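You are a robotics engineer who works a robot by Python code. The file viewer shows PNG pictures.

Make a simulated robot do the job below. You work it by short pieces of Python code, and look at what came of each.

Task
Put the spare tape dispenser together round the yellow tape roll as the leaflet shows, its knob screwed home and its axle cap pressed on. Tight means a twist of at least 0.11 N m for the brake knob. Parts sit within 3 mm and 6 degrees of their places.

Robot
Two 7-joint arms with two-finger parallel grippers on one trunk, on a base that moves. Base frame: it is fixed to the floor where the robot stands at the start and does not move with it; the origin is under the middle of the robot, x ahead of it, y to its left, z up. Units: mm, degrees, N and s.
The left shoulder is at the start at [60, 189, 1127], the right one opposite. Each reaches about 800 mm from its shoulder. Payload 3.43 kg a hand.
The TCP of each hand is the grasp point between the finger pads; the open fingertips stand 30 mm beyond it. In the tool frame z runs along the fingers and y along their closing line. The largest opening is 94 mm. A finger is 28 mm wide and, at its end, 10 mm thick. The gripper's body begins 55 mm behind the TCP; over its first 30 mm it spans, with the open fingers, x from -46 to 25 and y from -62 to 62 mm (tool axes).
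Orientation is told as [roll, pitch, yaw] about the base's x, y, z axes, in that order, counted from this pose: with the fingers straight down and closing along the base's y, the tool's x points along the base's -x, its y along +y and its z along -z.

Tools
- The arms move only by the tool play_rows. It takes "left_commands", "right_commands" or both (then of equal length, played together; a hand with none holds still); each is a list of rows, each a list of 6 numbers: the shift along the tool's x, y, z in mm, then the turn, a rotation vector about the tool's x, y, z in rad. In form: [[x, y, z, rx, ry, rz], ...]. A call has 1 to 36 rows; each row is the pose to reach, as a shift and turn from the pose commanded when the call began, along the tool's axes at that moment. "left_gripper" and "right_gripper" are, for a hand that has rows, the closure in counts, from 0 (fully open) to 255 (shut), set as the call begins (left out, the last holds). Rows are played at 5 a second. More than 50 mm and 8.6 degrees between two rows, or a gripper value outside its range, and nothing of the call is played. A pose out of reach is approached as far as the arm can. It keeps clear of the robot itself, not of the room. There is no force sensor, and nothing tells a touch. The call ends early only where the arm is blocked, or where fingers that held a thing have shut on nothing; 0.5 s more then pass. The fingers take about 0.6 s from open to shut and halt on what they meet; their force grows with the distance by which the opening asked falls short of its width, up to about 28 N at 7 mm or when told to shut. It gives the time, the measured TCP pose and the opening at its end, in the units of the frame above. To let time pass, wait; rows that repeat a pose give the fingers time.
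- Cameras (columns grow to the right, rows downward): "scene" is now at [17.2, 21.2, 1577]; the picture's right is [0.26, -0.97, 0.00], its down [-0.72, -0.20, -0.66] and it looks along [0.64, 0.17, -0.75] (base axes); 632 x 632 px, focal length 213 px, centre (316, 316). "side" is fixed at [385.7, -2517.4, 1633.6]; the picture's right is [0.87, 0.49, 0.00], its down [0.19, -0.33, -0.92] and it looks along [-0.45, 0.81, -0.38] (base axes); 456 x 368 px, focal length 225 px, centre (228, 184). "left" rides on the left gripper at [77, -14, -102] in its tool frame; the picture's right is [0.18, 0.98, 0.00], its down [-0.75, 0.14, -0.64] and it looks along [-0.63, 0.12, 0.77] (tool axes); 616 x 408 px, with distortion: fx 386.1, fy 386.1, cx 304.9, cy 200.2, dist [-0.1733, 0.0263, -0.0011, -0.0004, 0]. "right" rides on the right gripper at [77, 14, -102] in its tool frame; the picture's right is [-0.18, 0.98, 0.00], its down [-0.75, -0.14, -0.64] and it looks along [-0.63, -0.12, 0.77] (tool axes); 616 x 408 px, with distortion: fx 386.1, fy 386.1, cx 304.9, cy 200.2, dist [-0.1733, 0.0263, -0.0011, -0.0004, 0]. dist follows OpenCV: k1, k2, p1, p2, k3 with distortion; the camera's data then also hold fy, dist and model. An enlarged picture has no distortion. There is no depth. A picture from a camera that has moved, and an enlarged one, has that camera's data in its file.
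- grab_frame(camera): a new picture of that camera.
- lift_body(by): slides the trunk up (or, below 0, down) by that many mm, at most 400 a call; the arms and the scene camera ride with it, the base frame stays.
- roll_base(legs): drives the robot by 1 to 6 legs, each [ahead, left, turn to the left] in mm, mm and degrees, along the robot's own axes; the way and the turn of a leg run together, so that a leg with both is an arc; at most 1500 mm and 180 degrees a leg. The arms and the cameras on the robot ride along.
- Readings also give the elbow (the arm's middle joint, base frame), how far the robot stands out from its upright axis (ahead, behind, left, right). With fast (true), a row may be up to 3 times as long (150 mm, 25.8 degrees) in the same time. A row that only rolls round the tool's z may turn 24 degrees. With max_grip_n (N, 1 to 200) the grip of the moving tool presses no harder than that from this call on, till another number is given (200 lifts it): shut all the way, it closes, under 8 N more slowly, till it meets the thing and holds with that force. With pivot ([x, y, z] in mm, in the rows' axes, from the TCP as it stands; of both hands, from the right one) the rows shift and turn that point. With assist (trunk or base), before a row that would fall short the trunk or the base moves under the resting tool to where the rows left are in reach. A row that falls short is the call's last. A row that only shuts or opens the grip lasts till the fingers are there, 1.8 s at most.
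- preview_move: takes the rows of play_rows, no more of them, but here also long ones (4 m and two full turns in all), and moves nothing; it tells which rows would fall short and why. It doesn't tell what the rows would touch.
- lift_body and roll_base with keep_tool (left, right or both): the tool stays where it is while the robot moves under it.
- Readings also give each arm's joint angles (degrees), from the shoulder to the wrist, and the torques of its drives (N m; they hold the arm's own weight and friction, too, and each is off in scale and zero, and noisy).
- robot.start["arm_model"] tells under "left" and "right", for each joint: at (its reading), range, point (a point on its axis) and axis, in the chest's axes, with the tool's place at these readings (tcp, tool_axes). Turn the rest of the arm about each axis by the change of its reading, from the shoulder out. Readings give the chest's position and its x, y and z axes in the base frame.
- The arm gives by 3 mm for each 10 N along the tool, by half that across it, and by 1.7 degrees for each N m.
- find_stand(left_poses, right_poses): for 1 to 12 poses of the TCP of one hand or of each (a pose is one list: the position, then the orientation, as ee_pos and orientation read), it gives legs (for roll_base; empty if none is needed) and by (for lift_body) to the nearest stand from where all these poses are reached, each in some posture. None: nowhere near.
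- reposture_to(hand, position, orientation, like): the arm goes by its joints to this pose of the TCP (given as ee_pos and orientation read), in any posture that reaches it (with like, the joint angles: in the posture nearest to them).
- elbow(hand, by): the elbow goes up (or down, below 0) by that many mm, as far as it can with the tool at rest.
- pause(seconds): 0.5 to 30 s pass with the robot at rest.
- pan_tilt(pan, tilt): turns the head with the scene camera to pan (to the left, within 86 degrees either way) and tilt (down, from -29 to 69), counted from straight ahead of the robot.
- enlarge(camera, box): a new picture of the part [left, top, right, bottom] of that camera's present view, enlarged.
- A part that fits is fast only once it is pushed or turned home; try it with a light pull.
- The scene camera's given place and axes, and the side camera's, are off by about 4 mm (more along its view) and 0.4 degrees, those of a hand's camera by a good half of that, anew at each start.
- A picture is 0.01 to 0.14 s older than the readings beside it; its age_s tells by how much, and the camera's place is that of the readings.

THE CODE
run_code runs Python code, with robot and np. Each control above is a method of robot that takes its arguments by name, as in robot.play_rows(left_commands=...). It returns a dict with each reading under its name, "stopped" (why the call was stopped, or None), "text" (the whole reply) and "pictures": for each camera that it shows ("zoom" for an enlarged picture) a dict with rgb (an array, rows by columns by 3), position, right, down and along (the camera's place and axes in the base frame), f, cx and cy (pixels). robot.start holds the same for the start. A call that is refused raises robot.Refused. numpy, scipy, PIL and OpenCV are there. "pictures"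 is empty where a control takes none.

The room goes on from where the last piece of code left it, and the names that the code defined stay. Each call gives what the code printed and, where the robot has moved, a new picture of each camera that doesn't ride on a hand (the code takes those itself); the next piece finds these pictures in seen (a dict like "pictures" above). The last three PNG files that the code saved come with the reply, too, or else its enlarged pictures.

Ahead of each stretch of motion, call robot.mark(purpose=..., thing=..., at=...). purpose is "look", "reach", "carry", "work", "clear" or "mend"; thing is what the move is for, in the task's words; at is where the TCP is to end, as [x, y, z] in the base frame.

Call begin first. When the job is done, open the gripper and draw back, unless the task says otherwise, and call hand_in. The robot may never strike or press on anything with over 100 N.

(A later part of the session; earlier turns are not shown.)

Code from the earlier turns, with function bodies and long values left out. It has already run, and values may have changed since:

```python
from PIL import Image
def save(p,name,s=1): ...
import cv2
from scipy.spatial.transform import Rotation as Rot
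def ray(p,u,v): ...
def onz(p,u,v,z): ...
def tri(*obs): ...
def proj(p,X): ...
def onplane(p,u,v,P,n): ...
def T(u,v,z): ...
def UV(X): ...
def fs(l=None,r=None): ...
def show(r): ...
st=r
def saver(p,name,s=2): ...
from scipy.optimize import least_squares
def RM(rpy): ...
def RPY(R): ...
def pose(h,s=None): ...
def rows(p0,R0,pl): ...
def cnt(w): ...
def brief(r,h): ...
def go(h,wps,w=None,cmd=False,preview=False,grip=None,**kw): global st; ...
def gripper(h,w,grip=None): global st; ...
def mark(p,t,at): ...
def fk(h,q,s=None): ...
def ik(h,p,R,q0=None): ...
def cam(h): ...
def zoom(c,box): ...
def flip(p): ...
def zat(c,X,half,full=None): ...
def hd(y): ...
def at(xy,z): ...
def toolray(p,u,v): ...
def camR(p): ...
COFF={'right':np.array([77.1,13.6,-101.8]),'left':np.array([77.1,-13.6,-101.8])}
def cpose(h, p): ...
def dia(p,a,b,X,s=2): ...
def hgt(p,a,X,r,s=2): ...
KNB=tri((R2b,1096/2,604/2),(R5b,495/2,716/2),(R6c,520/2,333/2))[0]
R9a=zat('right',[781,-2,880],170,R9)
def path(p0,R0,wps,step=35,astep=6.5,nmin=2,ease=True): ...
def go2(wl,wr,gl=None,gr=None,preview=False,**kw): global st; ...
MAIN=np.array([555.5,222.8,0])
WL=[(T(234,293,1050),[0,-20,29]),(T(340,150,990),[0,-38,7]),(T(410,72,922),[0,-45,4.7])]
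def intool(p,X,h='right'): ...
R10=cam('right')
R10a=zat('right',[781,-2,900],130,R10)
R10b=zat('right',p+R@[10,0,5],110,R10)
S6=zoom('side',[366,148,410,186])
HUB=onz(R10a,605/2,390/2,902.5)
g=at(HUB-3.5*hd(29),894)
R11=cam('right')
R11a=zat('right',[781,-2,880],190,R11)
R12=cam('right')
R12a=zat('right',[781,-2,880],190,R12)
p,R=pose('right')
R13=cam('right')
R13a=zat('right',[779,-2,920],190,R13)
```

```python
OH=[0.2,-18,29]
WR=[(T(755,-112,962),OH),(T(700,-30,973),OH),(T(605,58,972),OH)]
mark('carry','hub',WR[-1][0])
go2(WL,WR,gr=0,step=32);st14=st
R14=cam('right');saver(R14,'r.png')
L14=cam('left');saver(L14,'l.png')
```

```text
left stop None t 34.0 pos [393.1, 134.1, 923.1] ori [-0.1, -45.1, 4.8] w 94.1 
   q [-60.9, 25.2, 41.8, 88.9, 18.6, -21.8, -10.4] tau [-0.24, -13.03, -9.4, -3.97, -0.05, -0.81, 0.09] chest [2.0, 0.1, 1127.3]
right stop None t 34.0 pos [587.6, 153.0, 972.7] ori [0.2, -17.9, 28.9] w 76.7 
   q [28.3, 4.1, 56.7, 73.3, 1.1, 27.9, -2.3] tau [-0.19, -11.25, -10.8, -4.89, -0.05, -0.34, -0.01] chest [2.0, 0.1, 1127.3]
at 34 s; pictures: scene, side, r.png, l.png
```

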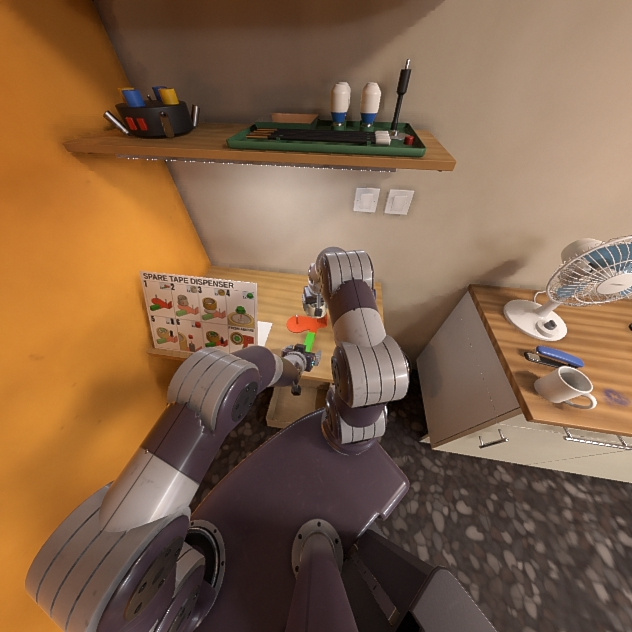

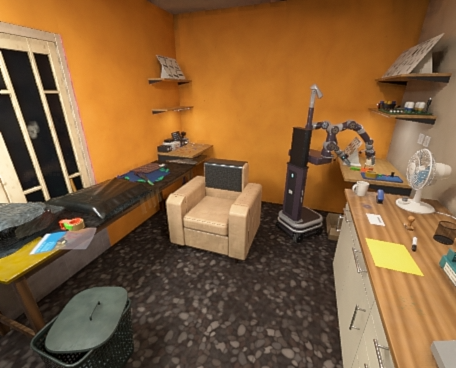

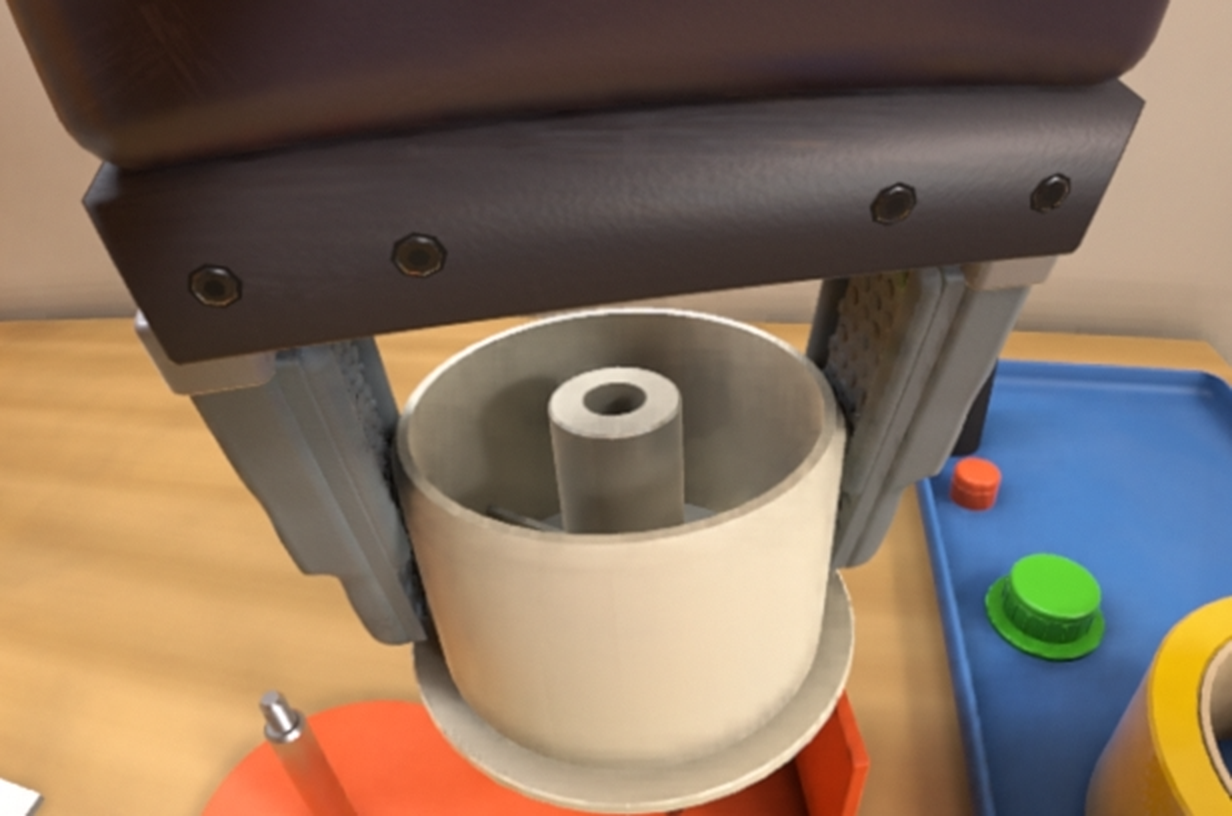

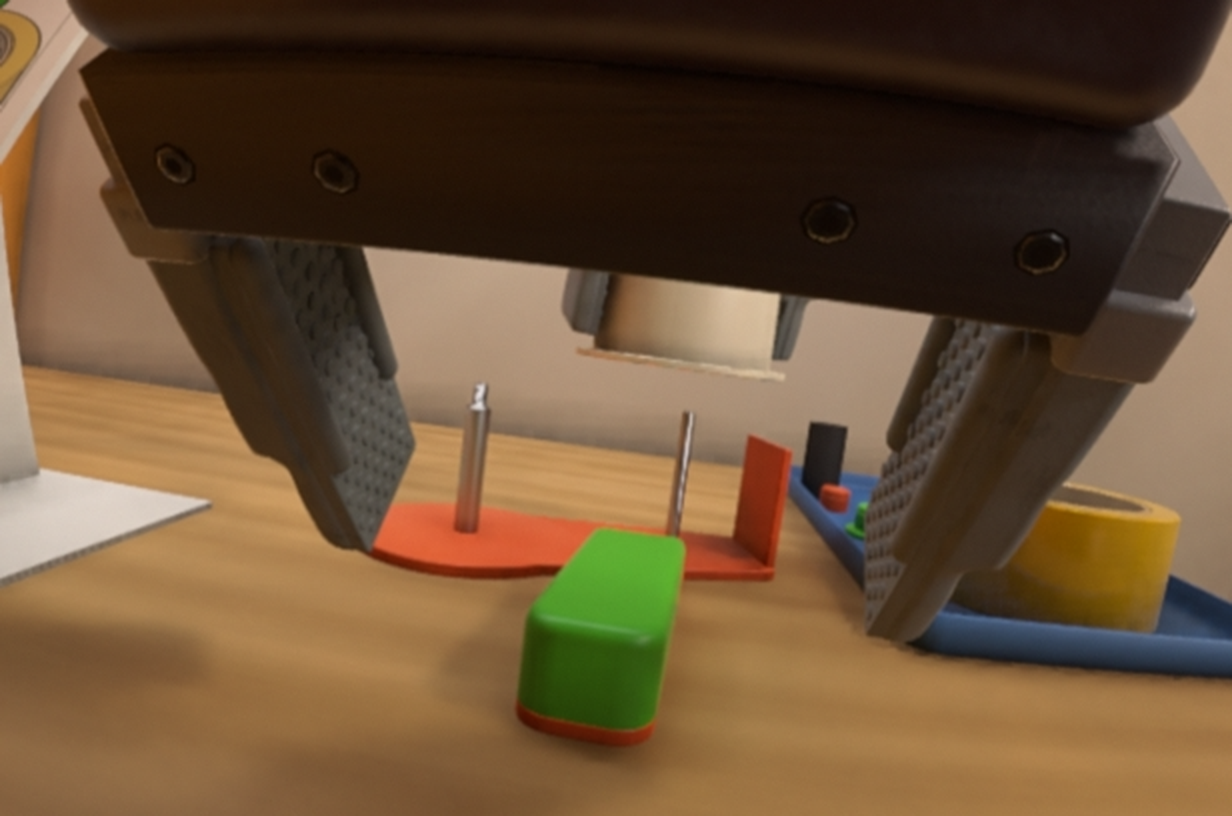

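```python
R14a=zat('right',at(MAIN,900),60,R14);save(R14a,'a.png',2)
p,R=pose('right')
R14b=zat('right',p+[3,2,-25],215,R14);save(R14b,'b.png',2)
L14a=zat('left',T(595,85,900),105,L14);save(L14a,'c.png',2)
L14b=zat('left',T(470,68,865),120,L14)
R14c=zat('right',KNB,70,R14)
Z14=zoom('scene',[275,285,345,355])
```

```text
at 34 s; pictures: a.png, b.png, c.png
```

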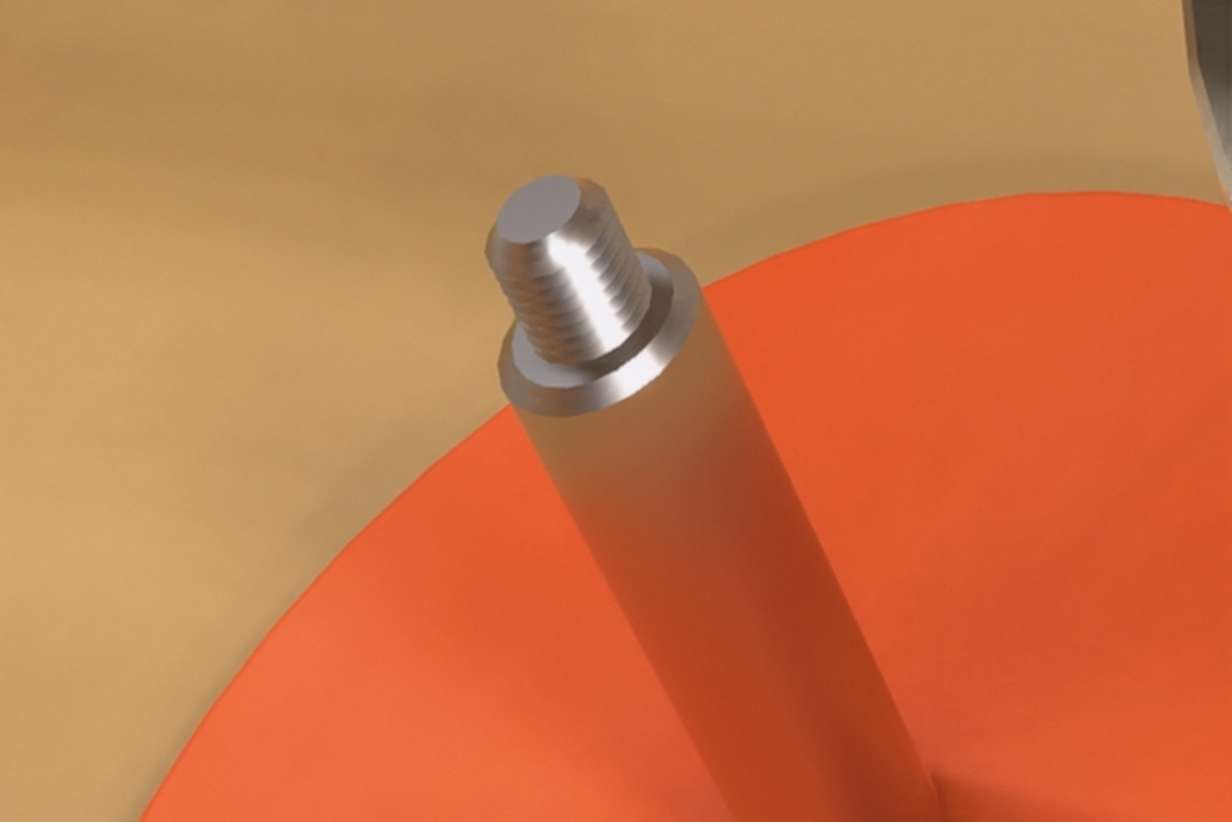

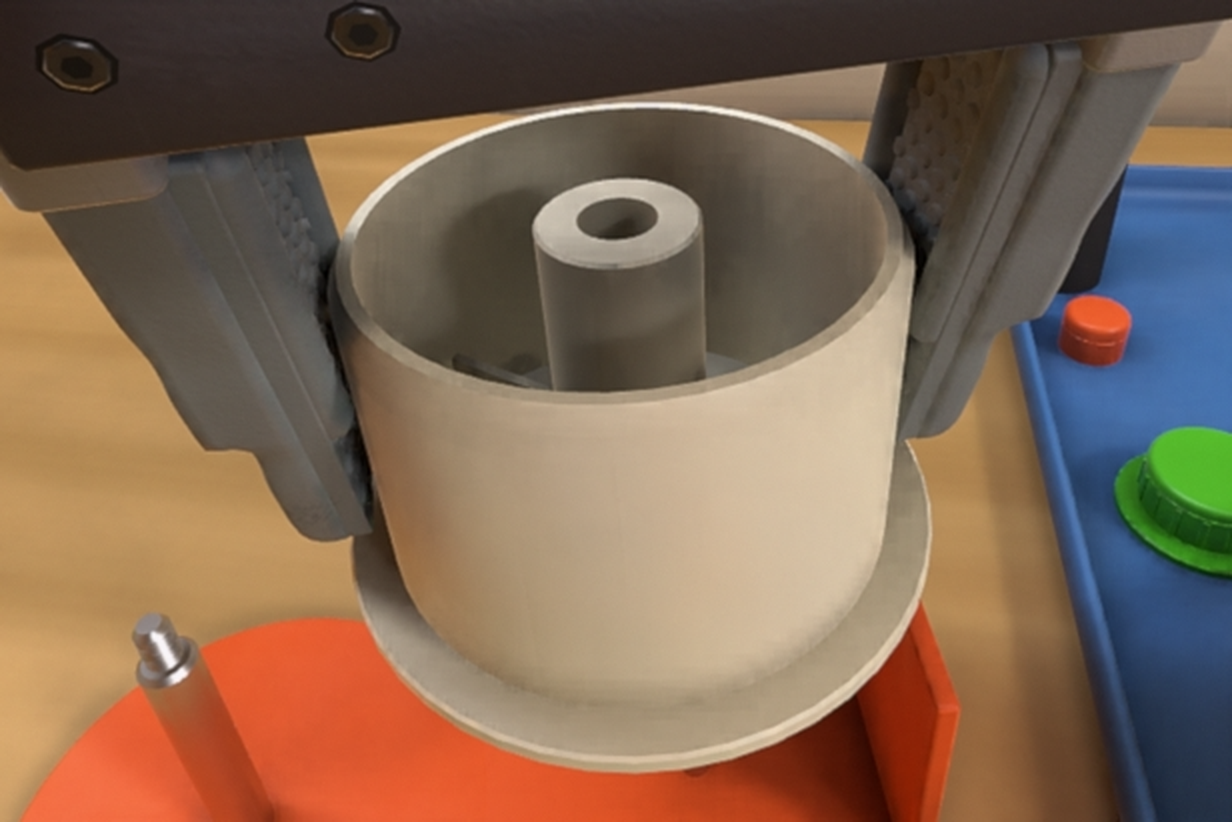

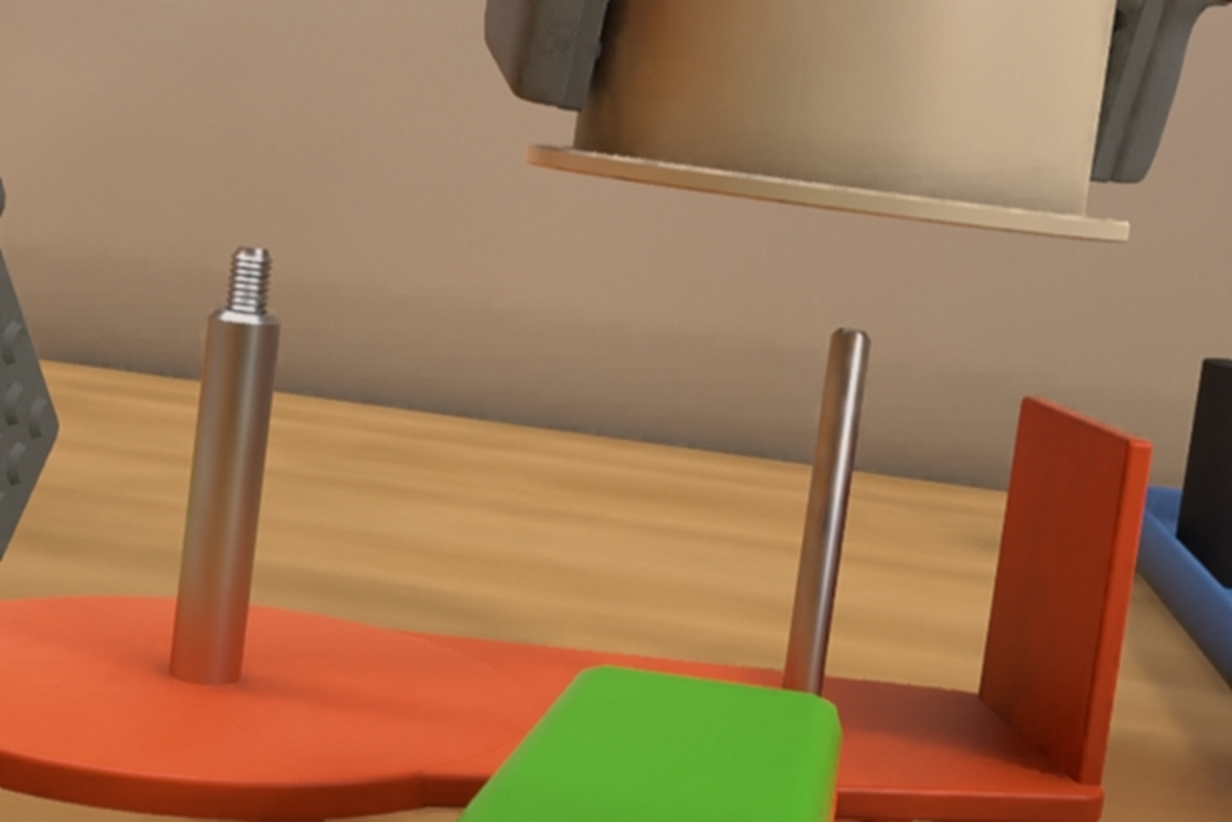

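```python
from scipy.ndimage import map_coordinates, gaussian_filter1d
def samp(p,uv):
    im=p['rgb'].astype(float);return np.stack([map_coordinates(im[...,c],[uv[:,1]-.5,uv[:,0]-.5],order=1,mode='nearest') for c in range(3)],1)
def edge(p,uv,n,rng):
    t=np.arange(-rng-2,rng+2.01,.1);S=samp(p,uv+t[:,None]*n);G=np.linalg.norm(gaussian_filter1d(S,6,axis=0,order=1),axis=1)*10
    G[np.abs(t)>rng]=0;i=G.argmax();return uv+t[i]*n,G[i]
def circ(c,r,an): an=np.radians(an);return np.array(c)+r*np.stack([np.cos(an),np.sin(an),0*an],1)
def circ2(P):
    A=np.c_[2*P[:,:2],np.ones(len(P))];s=np.linalg.lstsq(A,(P[:,:2]**2).sum(1),rcond=None)[0]
    return np.array([s[0],s[1],P[0,2]]),np.sqrt(s[2]+s[0]**2+s[1]**2)
def fitc(p,z,clicks=None,arcs=((0,360),),c=None,r=None,s=2,fixr=False,rngs=(3,2,1.5)):
    # arcs: degrees, 0 = far side from the camera, 90 = left, 180 = near
    if clicks is not None: c,r=circ2(np.array([onz(p,u/s,v/s,z) for u,v in clicks]))
    c=at(c,z);H,W=p['rgb'].shape[:2]
    for rng in rngs:
        a0=np.degrees(np.arctan2(*(c-p['position'])[1::-1]));an=np.concatenate([np.arange(a,b,2.) for a,b in arcs])+a0
        uv=proj(p,circ(c,r,an));tg=proj(p,circ(c,r,an+.1))-uv;tg/=np.linalg.norm(tg,axis=1)[:,None];nn=np.c_[-tg[:,1],tg[:,0]]
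        ok=(uv[:,0]>4)&(uv[:,0]<W-4)&(uv[:,1]>4)&(uv[:,1]<H-4);an,uv,nn=an[ok],uv[ok],nn[ok]
        E=np.array([edge(p,a,b,rng)[0] for a,b in zip(uv,nn)])
        f=lambda x:((proj(p,circ([x[0],x[1],z],r if fixr else x[2],an))-E)*nn).sum(1)
        o=least_squares(f,[c[0],c[1],r],loss='cauchy',f_scale=.4);c=at(o.x,z);r=r if fixr else o.x[2]
    return c,round(float(r),3),round(float(np.median(np.abs(o.fun))),2)
def vpair(p,a,b,s=2):
    o,d1=ray(p,a[0]/s,a[1]/s);o,d2=ray(p,b[0]/s,b[1]/s);d=d1/np.linalg.norm(d1[:2])+d2/np.linalg.norm(d2[:2]);return (p,*proj(p,o+100*d)[0])
def obs(p,X): return (p,*proj(p,X)[0])
stud=tri((R14a,538/2,208/2),(L14a,252/2,249/2));print('stud',stud)
fl=fitc(R14b,934,[(354,570),(420,680),(620,757),(860,670),(930,520),(908,443)],arcs=((75,100),(255,290),(130,230)),rngs=(2,1.5,1));print('flange',fl)
rim=fitc(R14b,981,[(351,275),(450,145),(620,109),(830,155),(887,235),(800,345),(600,393),(420,352)],rngs=(2,1.5,1));print('rim in',rim)
bore=fitc(R14b,981,[(577,221),(617,198),(658,215),(617,239)]);print('bore',bore)
F=tri(obs(R14b,fl[0]),vpair(L14a,(529,147),(1129,222)));print('flange centre',F)
print('flange d by left',dia(L14a,(528,155),(1129,230),F[0]),'wall',dia(L14a,(576,130),(1088,198),F[0]),'axle',dia(L14a,(190,500),(261,505),stud[0]))
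print('flange bottom',hgt(L14a,(828,207),F[0],43),'flange top near',hgt(L14a,(828,188),F[0],43),'shoulder',hgt(L14a,(245,313),stud[0],0),'foot',hgt(L14a,(206,685),stud[0],5))
print(stud[0]-F[0],cpose('right',R14b))
```

```text
stud (array([556.8, 226.7, 915.9]), [0.9, 0.9])
flange (array([590.637, 152.932, 934.   ]), 43.312, 0.12)
rim in (array([592.286, 153.56 , 981.   ]), 34.188, 0.3)
bore (array([592.346, 153.576, 981.   ]), 5.325, 0.1)
flange centre (array([589.3, 153. , 935.5]), [0.6, 0.6])
flange d by left 87.29416368663529 wall 74.54294310476867 axle 9.81035805662267
flange bottom 933.4446010871359 flange top near 935.8200014899195 shoulder 907.4145619973232 foot 855.5753562620538
[-32.5  73.7 -19.6] [587.737 151.991 974.38 ]
at 34 s; pictures: none, as the robot has not moved
```

```python
def scale_to(p,c,r,rt): o=np.array(p['position']);return o+(c-o)*rt/r
# upright reference
X=onz(R11,616-626/2,408-396/2,902.5)
rim0=fitc(R11a,902.5,c=X,r=34.2,rngs=(3,2,1.5,1));bore0=fitc(R11a,902.5,c=X,r=5.32)
fl0=fitc(R11a,855,c=X,r=43.6,arcs=((75,100),(255,290),(130,230)),rngs=(5,3,2,1));print(rim0,bore0,fl0)
def overlay(p,items,name,s=2):
    im=np.array(Image.fromarray(p['rgb']).resize((int(p['rgb'].shape[1]*s),int(p['rgb'].shape[0]*s)),Image.LANCZOS))
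    for c,r,*_ in items:
        for u,v in proj(p,circ(c,r,np.arange(0,360,4.))): cv2.circle(im,(int(round((u*s-.5)*8)),int(round((v*s-.5)*8))),8,(255,0,255),-1,cv2.LINE_AA,3)
    Image.fromarray(im).save(name)
overlay(R11a,[rim0,bore0,fl0],'a.png');overlay(R14b,[rim,bore,fl],'b.png')
o=R11a['position'];k=np.linalg.norm((rim0[0]-o)[:2])/np.linalg.norm((fl0[0]-o)[:2]);print('flange upright',o+(fl0[0]-o)*k,fl0[1]*k)
rf=fl0[1]*k
t=scale_to(R14b,rim[0],rim[1],rim0[1]);b=scale_to(R14b,fl[0],fl[1],rf);print(t,b,t-b)
zs=hgt(L14a,(252,249),stud[0],0);zf=hgt(L14a,(829,184.5),F[0],0);print(zs,zf,onz(R14a,269,104,zs),onz(*obs(R14b,fl[0]),zf))
```

```text
(array([779.081,  -3.912, 902.5  ]), 33.555, 0.23) (array([779.088,  -3.883, 902.5  ]), 5.246, 0.09) (array([778.379,  -4.278, 855.   ]), 43.392, 0.22)
flange upright [779.116  -4.005 854.183] 43.708757062279076
[590.387 152.809 982.233] [591.562 153.298 932.959] [-1.175 -0.489 49.274]
916.3982040436886 935.6142367920926 [556.586 225.026 916.398] [589.179 152.367 935.614]
at 34 s; pictures: a.png, b.png
```

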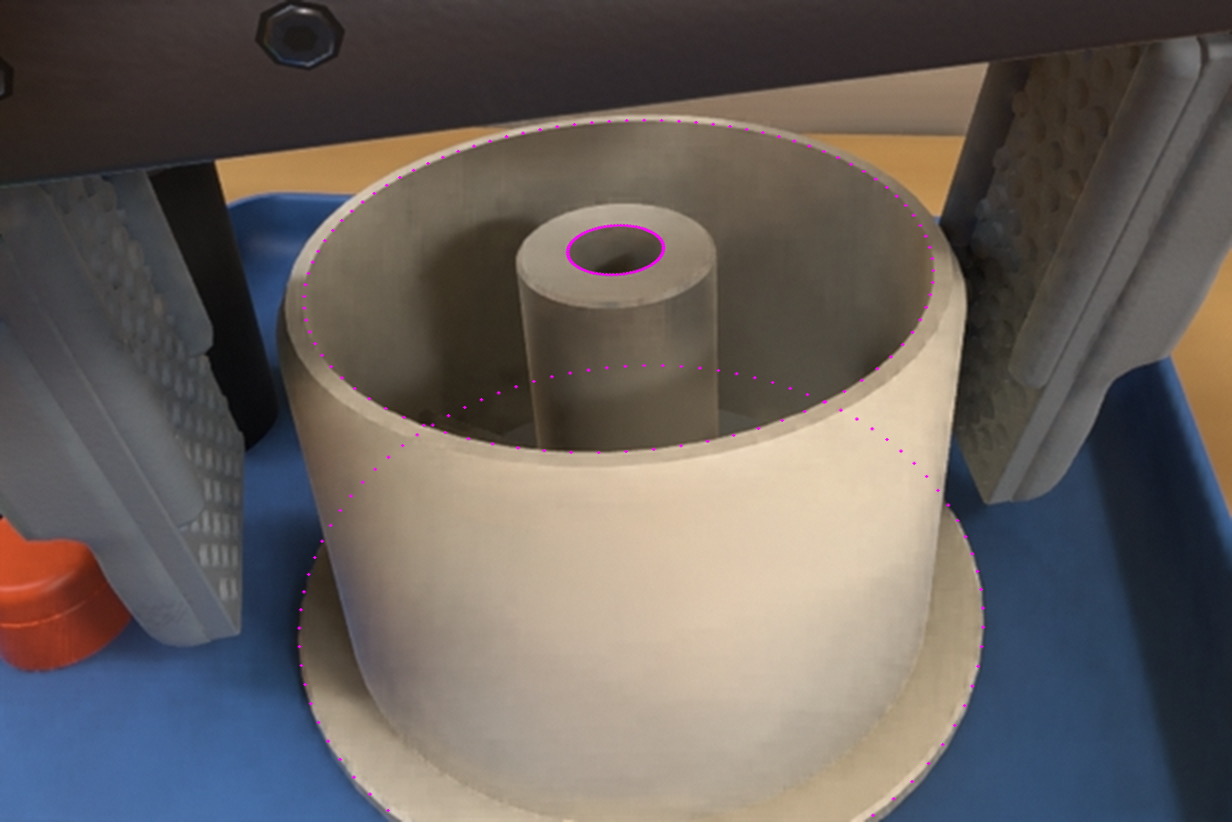

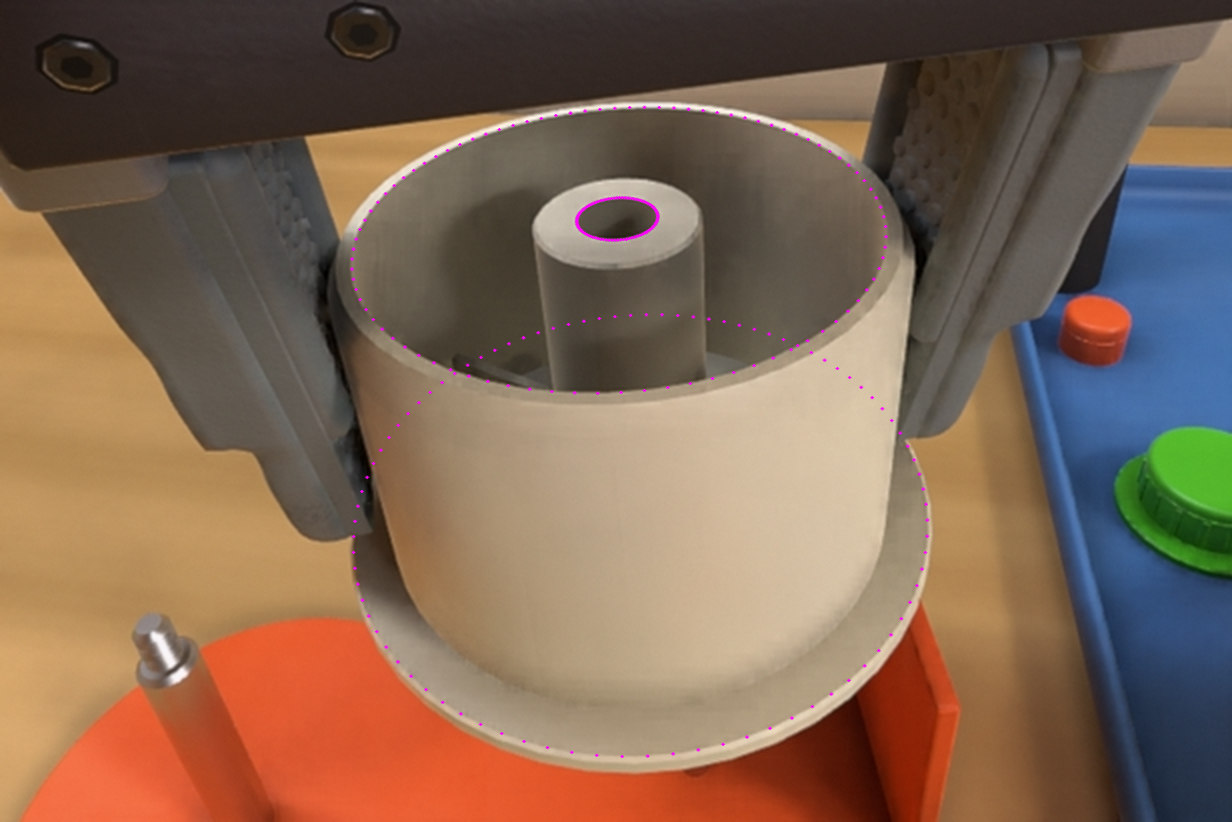

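```python
def rel(h,ds,purpose=None,thing=None,dR=None,**kw):
    p,R=pose(h);ds=np.atleast_2d(np.array(ds,float))
    if purpose: mark(purpose,thing,p+ds[-1])
    R2=R if dR is None else Rot.from_rotvec(np.radians(dR)).as_matrix()@R
    return go(h,[(p+d,R2) for d in ds],**kw)
rel('right',[[-24,54,-5],[-32.5,73.2,-14]],'carry','hub',step=22)
R15=cam('right');saver(R15,'r.png');L15=cam('left')
p,R=pose('right');R15b=zat('right',p+[3,2,-25],215,R15);print(cpose('right',R15b)-cpose('right',R14b))
L15a=zat('left',at(MAIN,905),80,L15);save(L15a,'c.png',2)
S15=zoom('side',[356,150,392,179]);save(S15,'s.png',2.5)
Z15=zoom('scene',[275,285,345,355])
```

```text
right stop None t 35.5 pos [556.3, 225.2, 957.9] ori [0.2, -17.9, 28.9] w 76.7 
   q [16.8, 8.5, 56.2, 70.2, -6.7, 27.6, 15.6] tau [0.18, -12.27, -10.69, -4.67, -0.03, -0.38, -0.05] chest [2.0, 0.5, 1127.3]
[-31.6  74.6 -15.4]
at 36 s; pictures: scene, side, r.png, c.png, s.png
```

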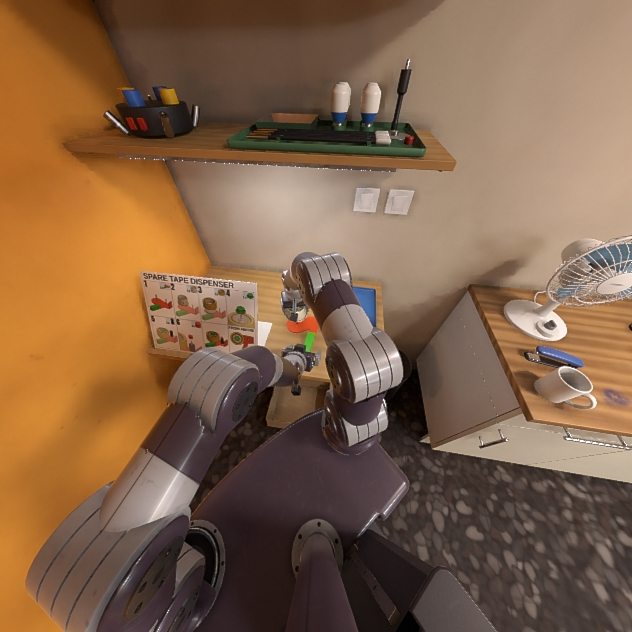

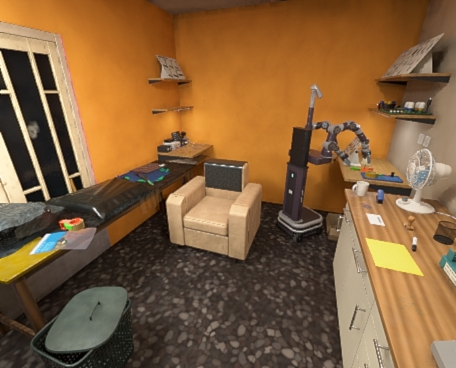

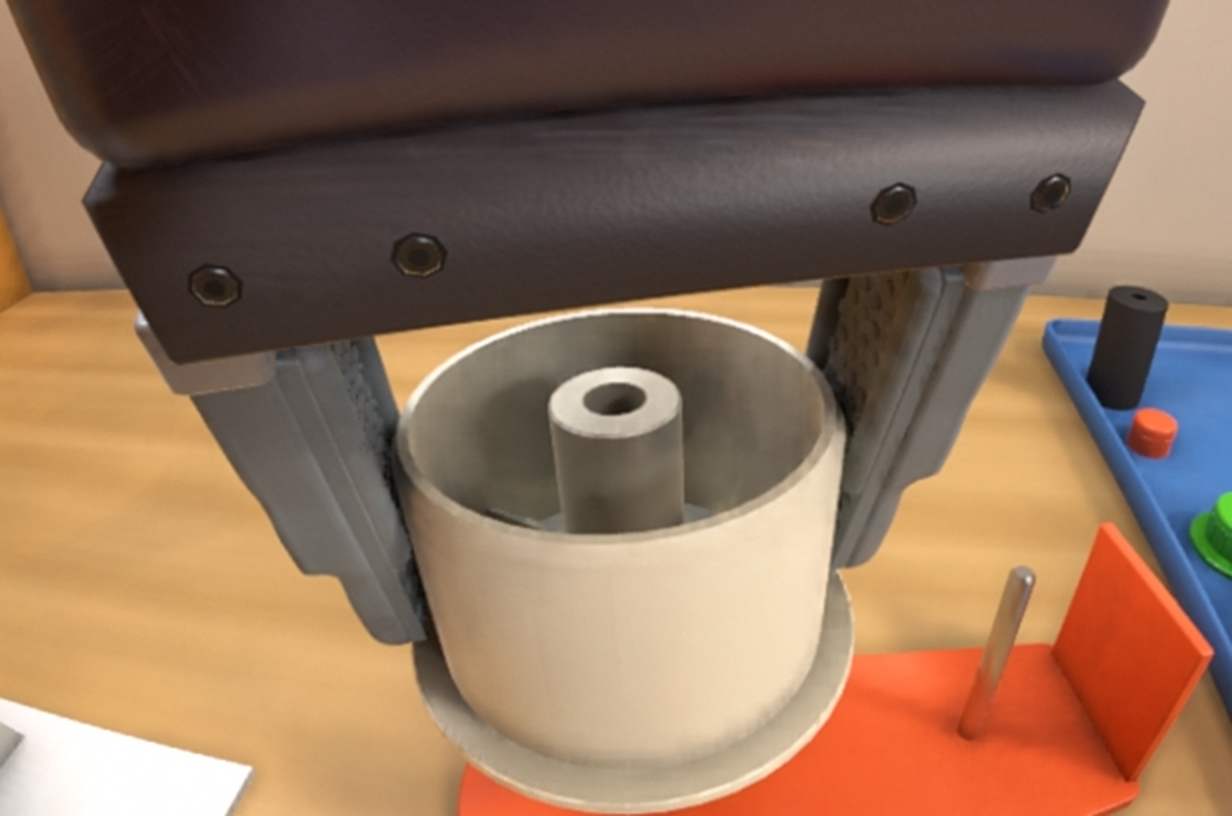

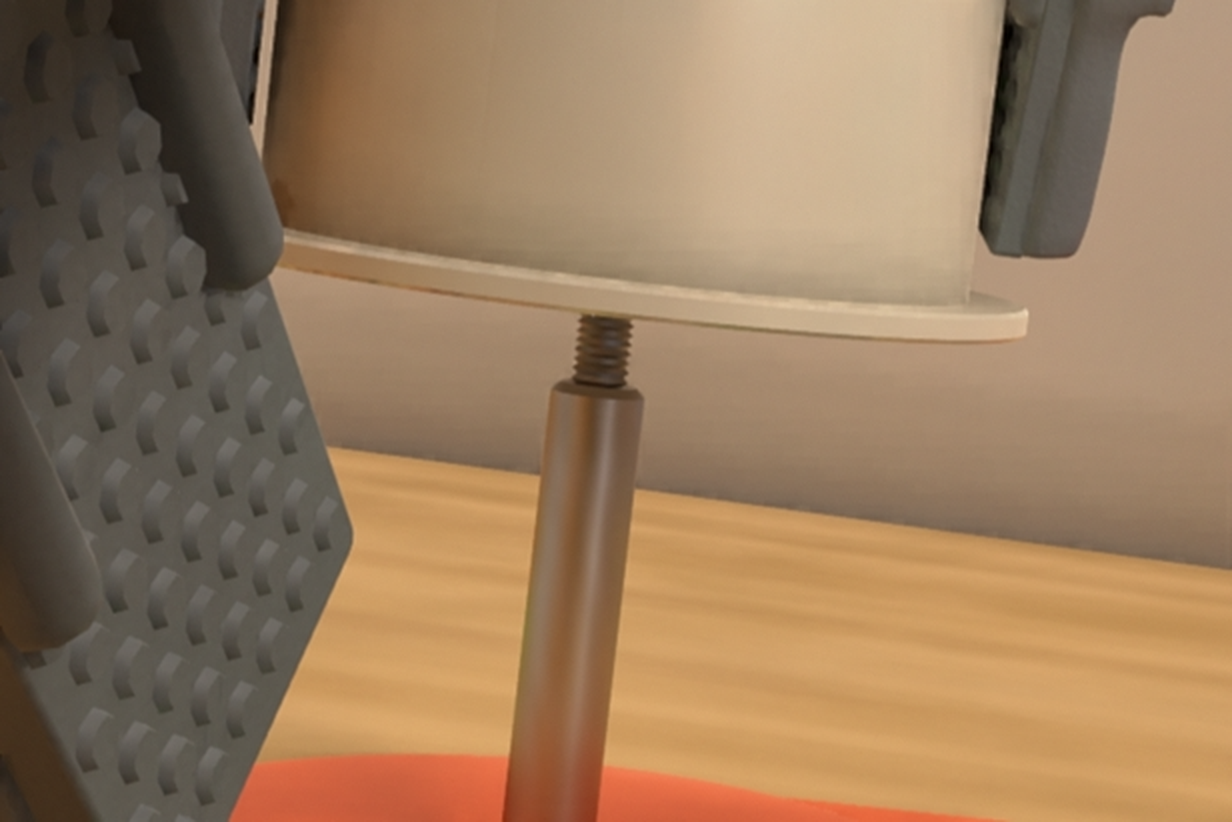

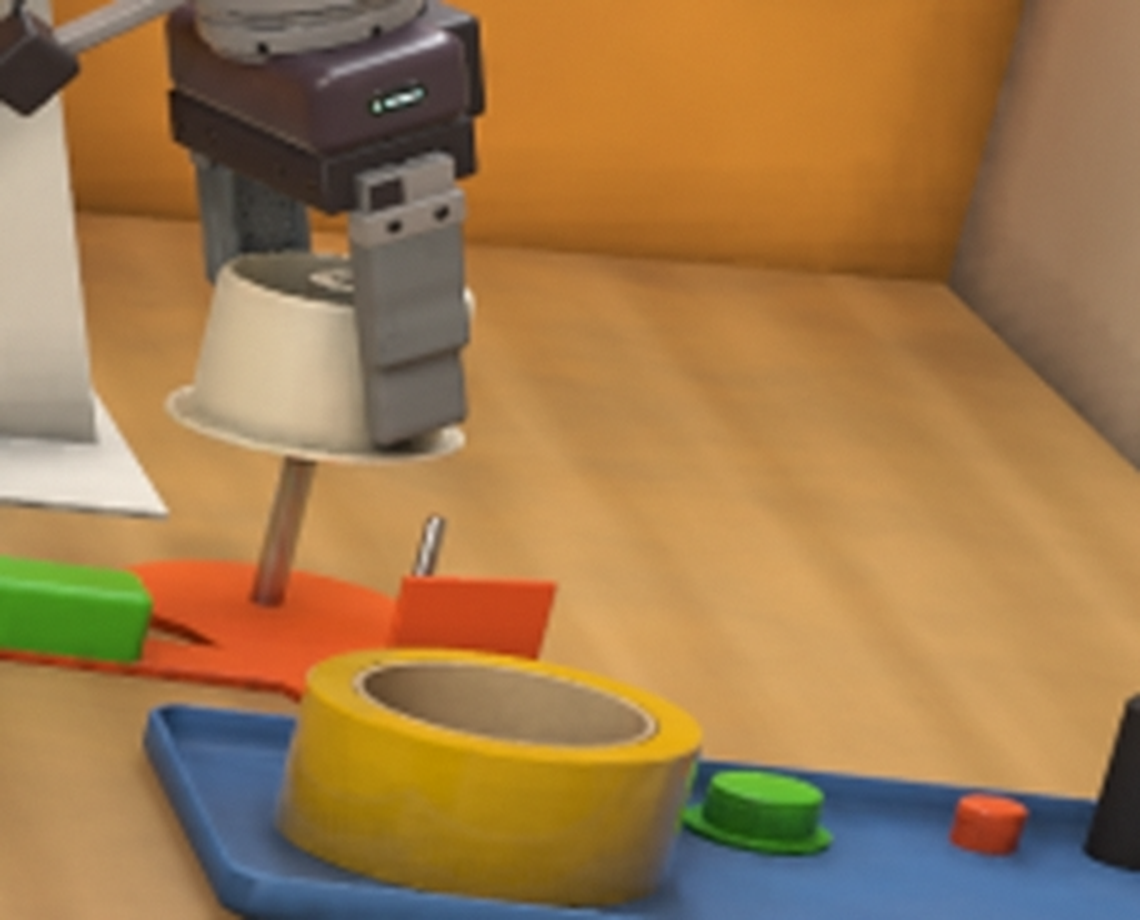

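```python
def az(p,u,v): o,d=ray(p,u,v);return np.arctan2(d[1],d[0])
def vedge(p,a,b,s=2,rng=2.5,n=9):
    a=np.array(a,float)/s;b=np.array(b,float)/s;t=(b-a)/np.linalg.norm(b-a);nn=np.array([-t[1],t[0]])
    return np.median([az(p,*edge(p,a+(b-a)*k,nn,rng)[0]) for k in np.linspace(0,1,n)])
def cyl(p,l,r,X,s=2,**kw):
    a=vedge(p,*l,s=s,**kw);b=vedge(p,*r,s=s,**kw);D=np.linalg.norm((np.array(X)-p['position'])[:2]);a0=np.arctan2(*(np.array(X)-p['position'])[1::-1])
    return round(((a+b)/2-a0)*D,2),round(2*D*np.sin((a-b)/2),2)   # offset to the left of X, diameter
X=stud[0]
print('left cam hub',cyl(L15a,((277,10),(264,140)),((975,245),(971,288)),X),'axle',cyl(L15a,((550,410),(511,750)),((643,415),(604,755)),X))
print('before: hub',cyl(L14a,((578,115),(574,142)),((1090,185),(1086,210)),at([589.2,153],0)))
print('side flange',cyl(S15,((167,402),(166,408)),((466,436),(465,442)),X,2.5,rng=2),'axle',cyl(S15,((285,470),(264,555)),((314,470),(293,555)),X,2.5,rng=2),cyl(S15,((262,565),(254,597)),((290,570),(283,600)),X,2.5,rng=2))
print('flange bottom',hgt(L15a,(610,314),X,43.6))
```

```text
left cam hub (np.float64(-0.23), np.float64(74.62)) axle (np.float64(0.37), np.float64(9.96))
before: hub (np.float64(0.6), np.float64(74.51))
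side flange (np.float64(10.21), np.float64(87.86)) axle (np.float64(11.18), np.float64(9.45)) (np.float64(11.22), np.float64(9.73))
flange bottom 918.7321262533285
at 36 s; pictures: none, as the robot has not moved
```

```python
rel('right',[[-1,.3,-4],[-1,.3,-18]],'carry','hub',step=4)
L16=cam('left');L16a=zat('left',at(MAIN,895),80,L16);save(L16a,'c.png',2)
S16=zoom('side',[356,150,392,179]);save(S16,'s.png',2.5)
```

```text
right stop None t 37.2 pos [555.9, 224.1, 939.7] ori [0.2, -18.2, 28.9] w 76.7 
   q [16.8, 10.4, 57.4, 69.7, -7.6, 24.7, 16.5] tau [0.05, -12.13, -10.81, -4.93, -0.05, -0.39, -0.06] chest [1.9, 0.4, 1127.3]
at 37 s; pictures: scene, side, c.png, s.png
```

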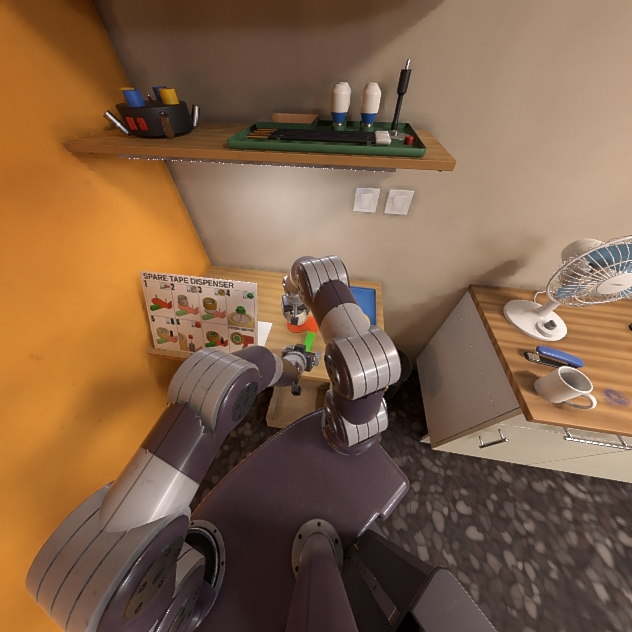

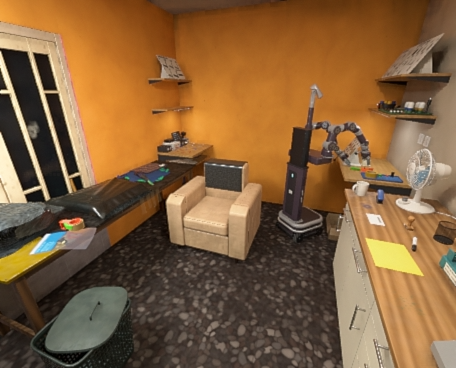

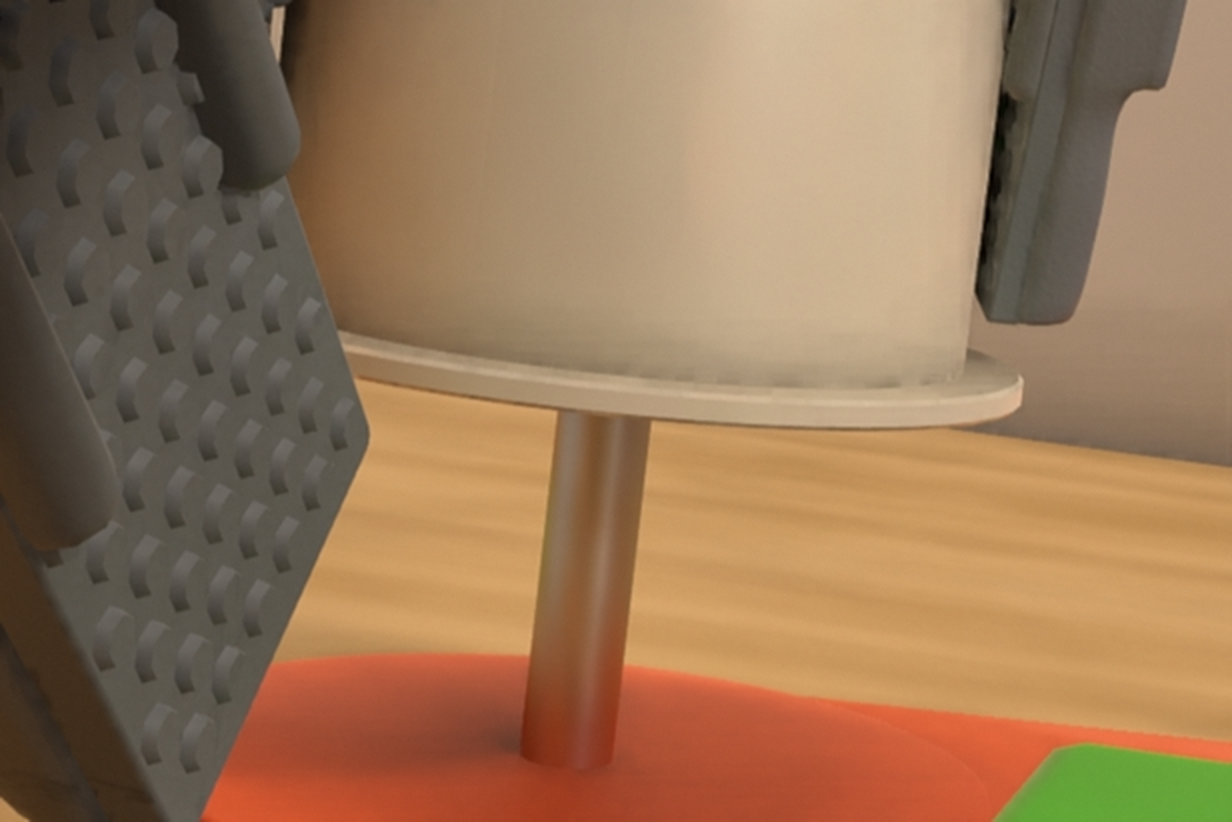

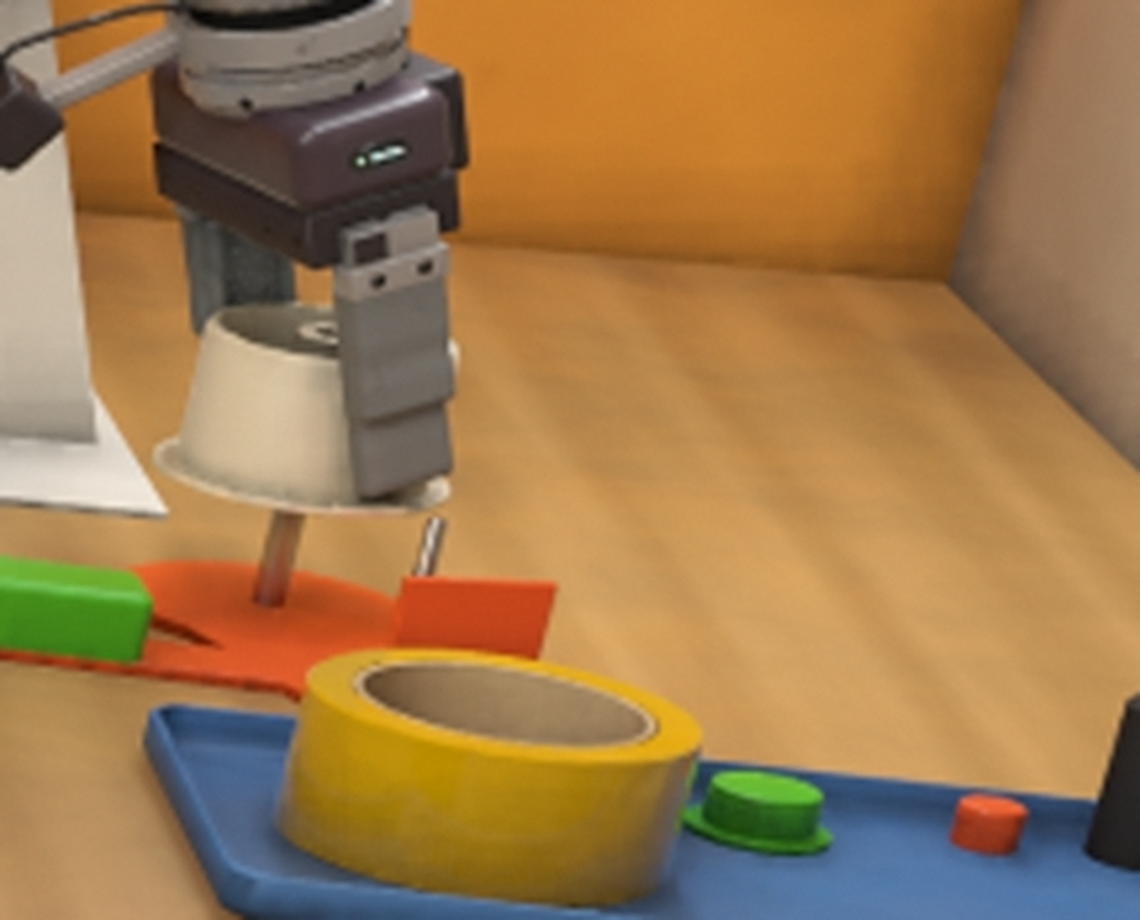

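```python
print(hgt(L16a,(605,413),X,43.6))
rel('right',[[-.3,.3,-46]],'carry','hub',step=8)
L17=cam('left');saver(L17,'l.png');L17a=zat('left',at(MAIN,880),80,L17);save(L17a,'c.png',2)
R17=cam('right');saver(R17,'r.png')
```

```text
900.1234784855548
right stop None t 39.0 pos [555.4, 226.4, 895.4] ori [0.2, -18.3, 28.9] w 76.7 
   q [16.5, 15.9, 59.8, 67.2, -9.7, 19.3, 19.0] tau [-0.79, -10.96, -8.65, -2.92, 0.01, 0.08, -0.07] chest [1.9, 0.3, 1127.4]
at 39 s; pictures: scene, side, l.png, c.png, r.png
```

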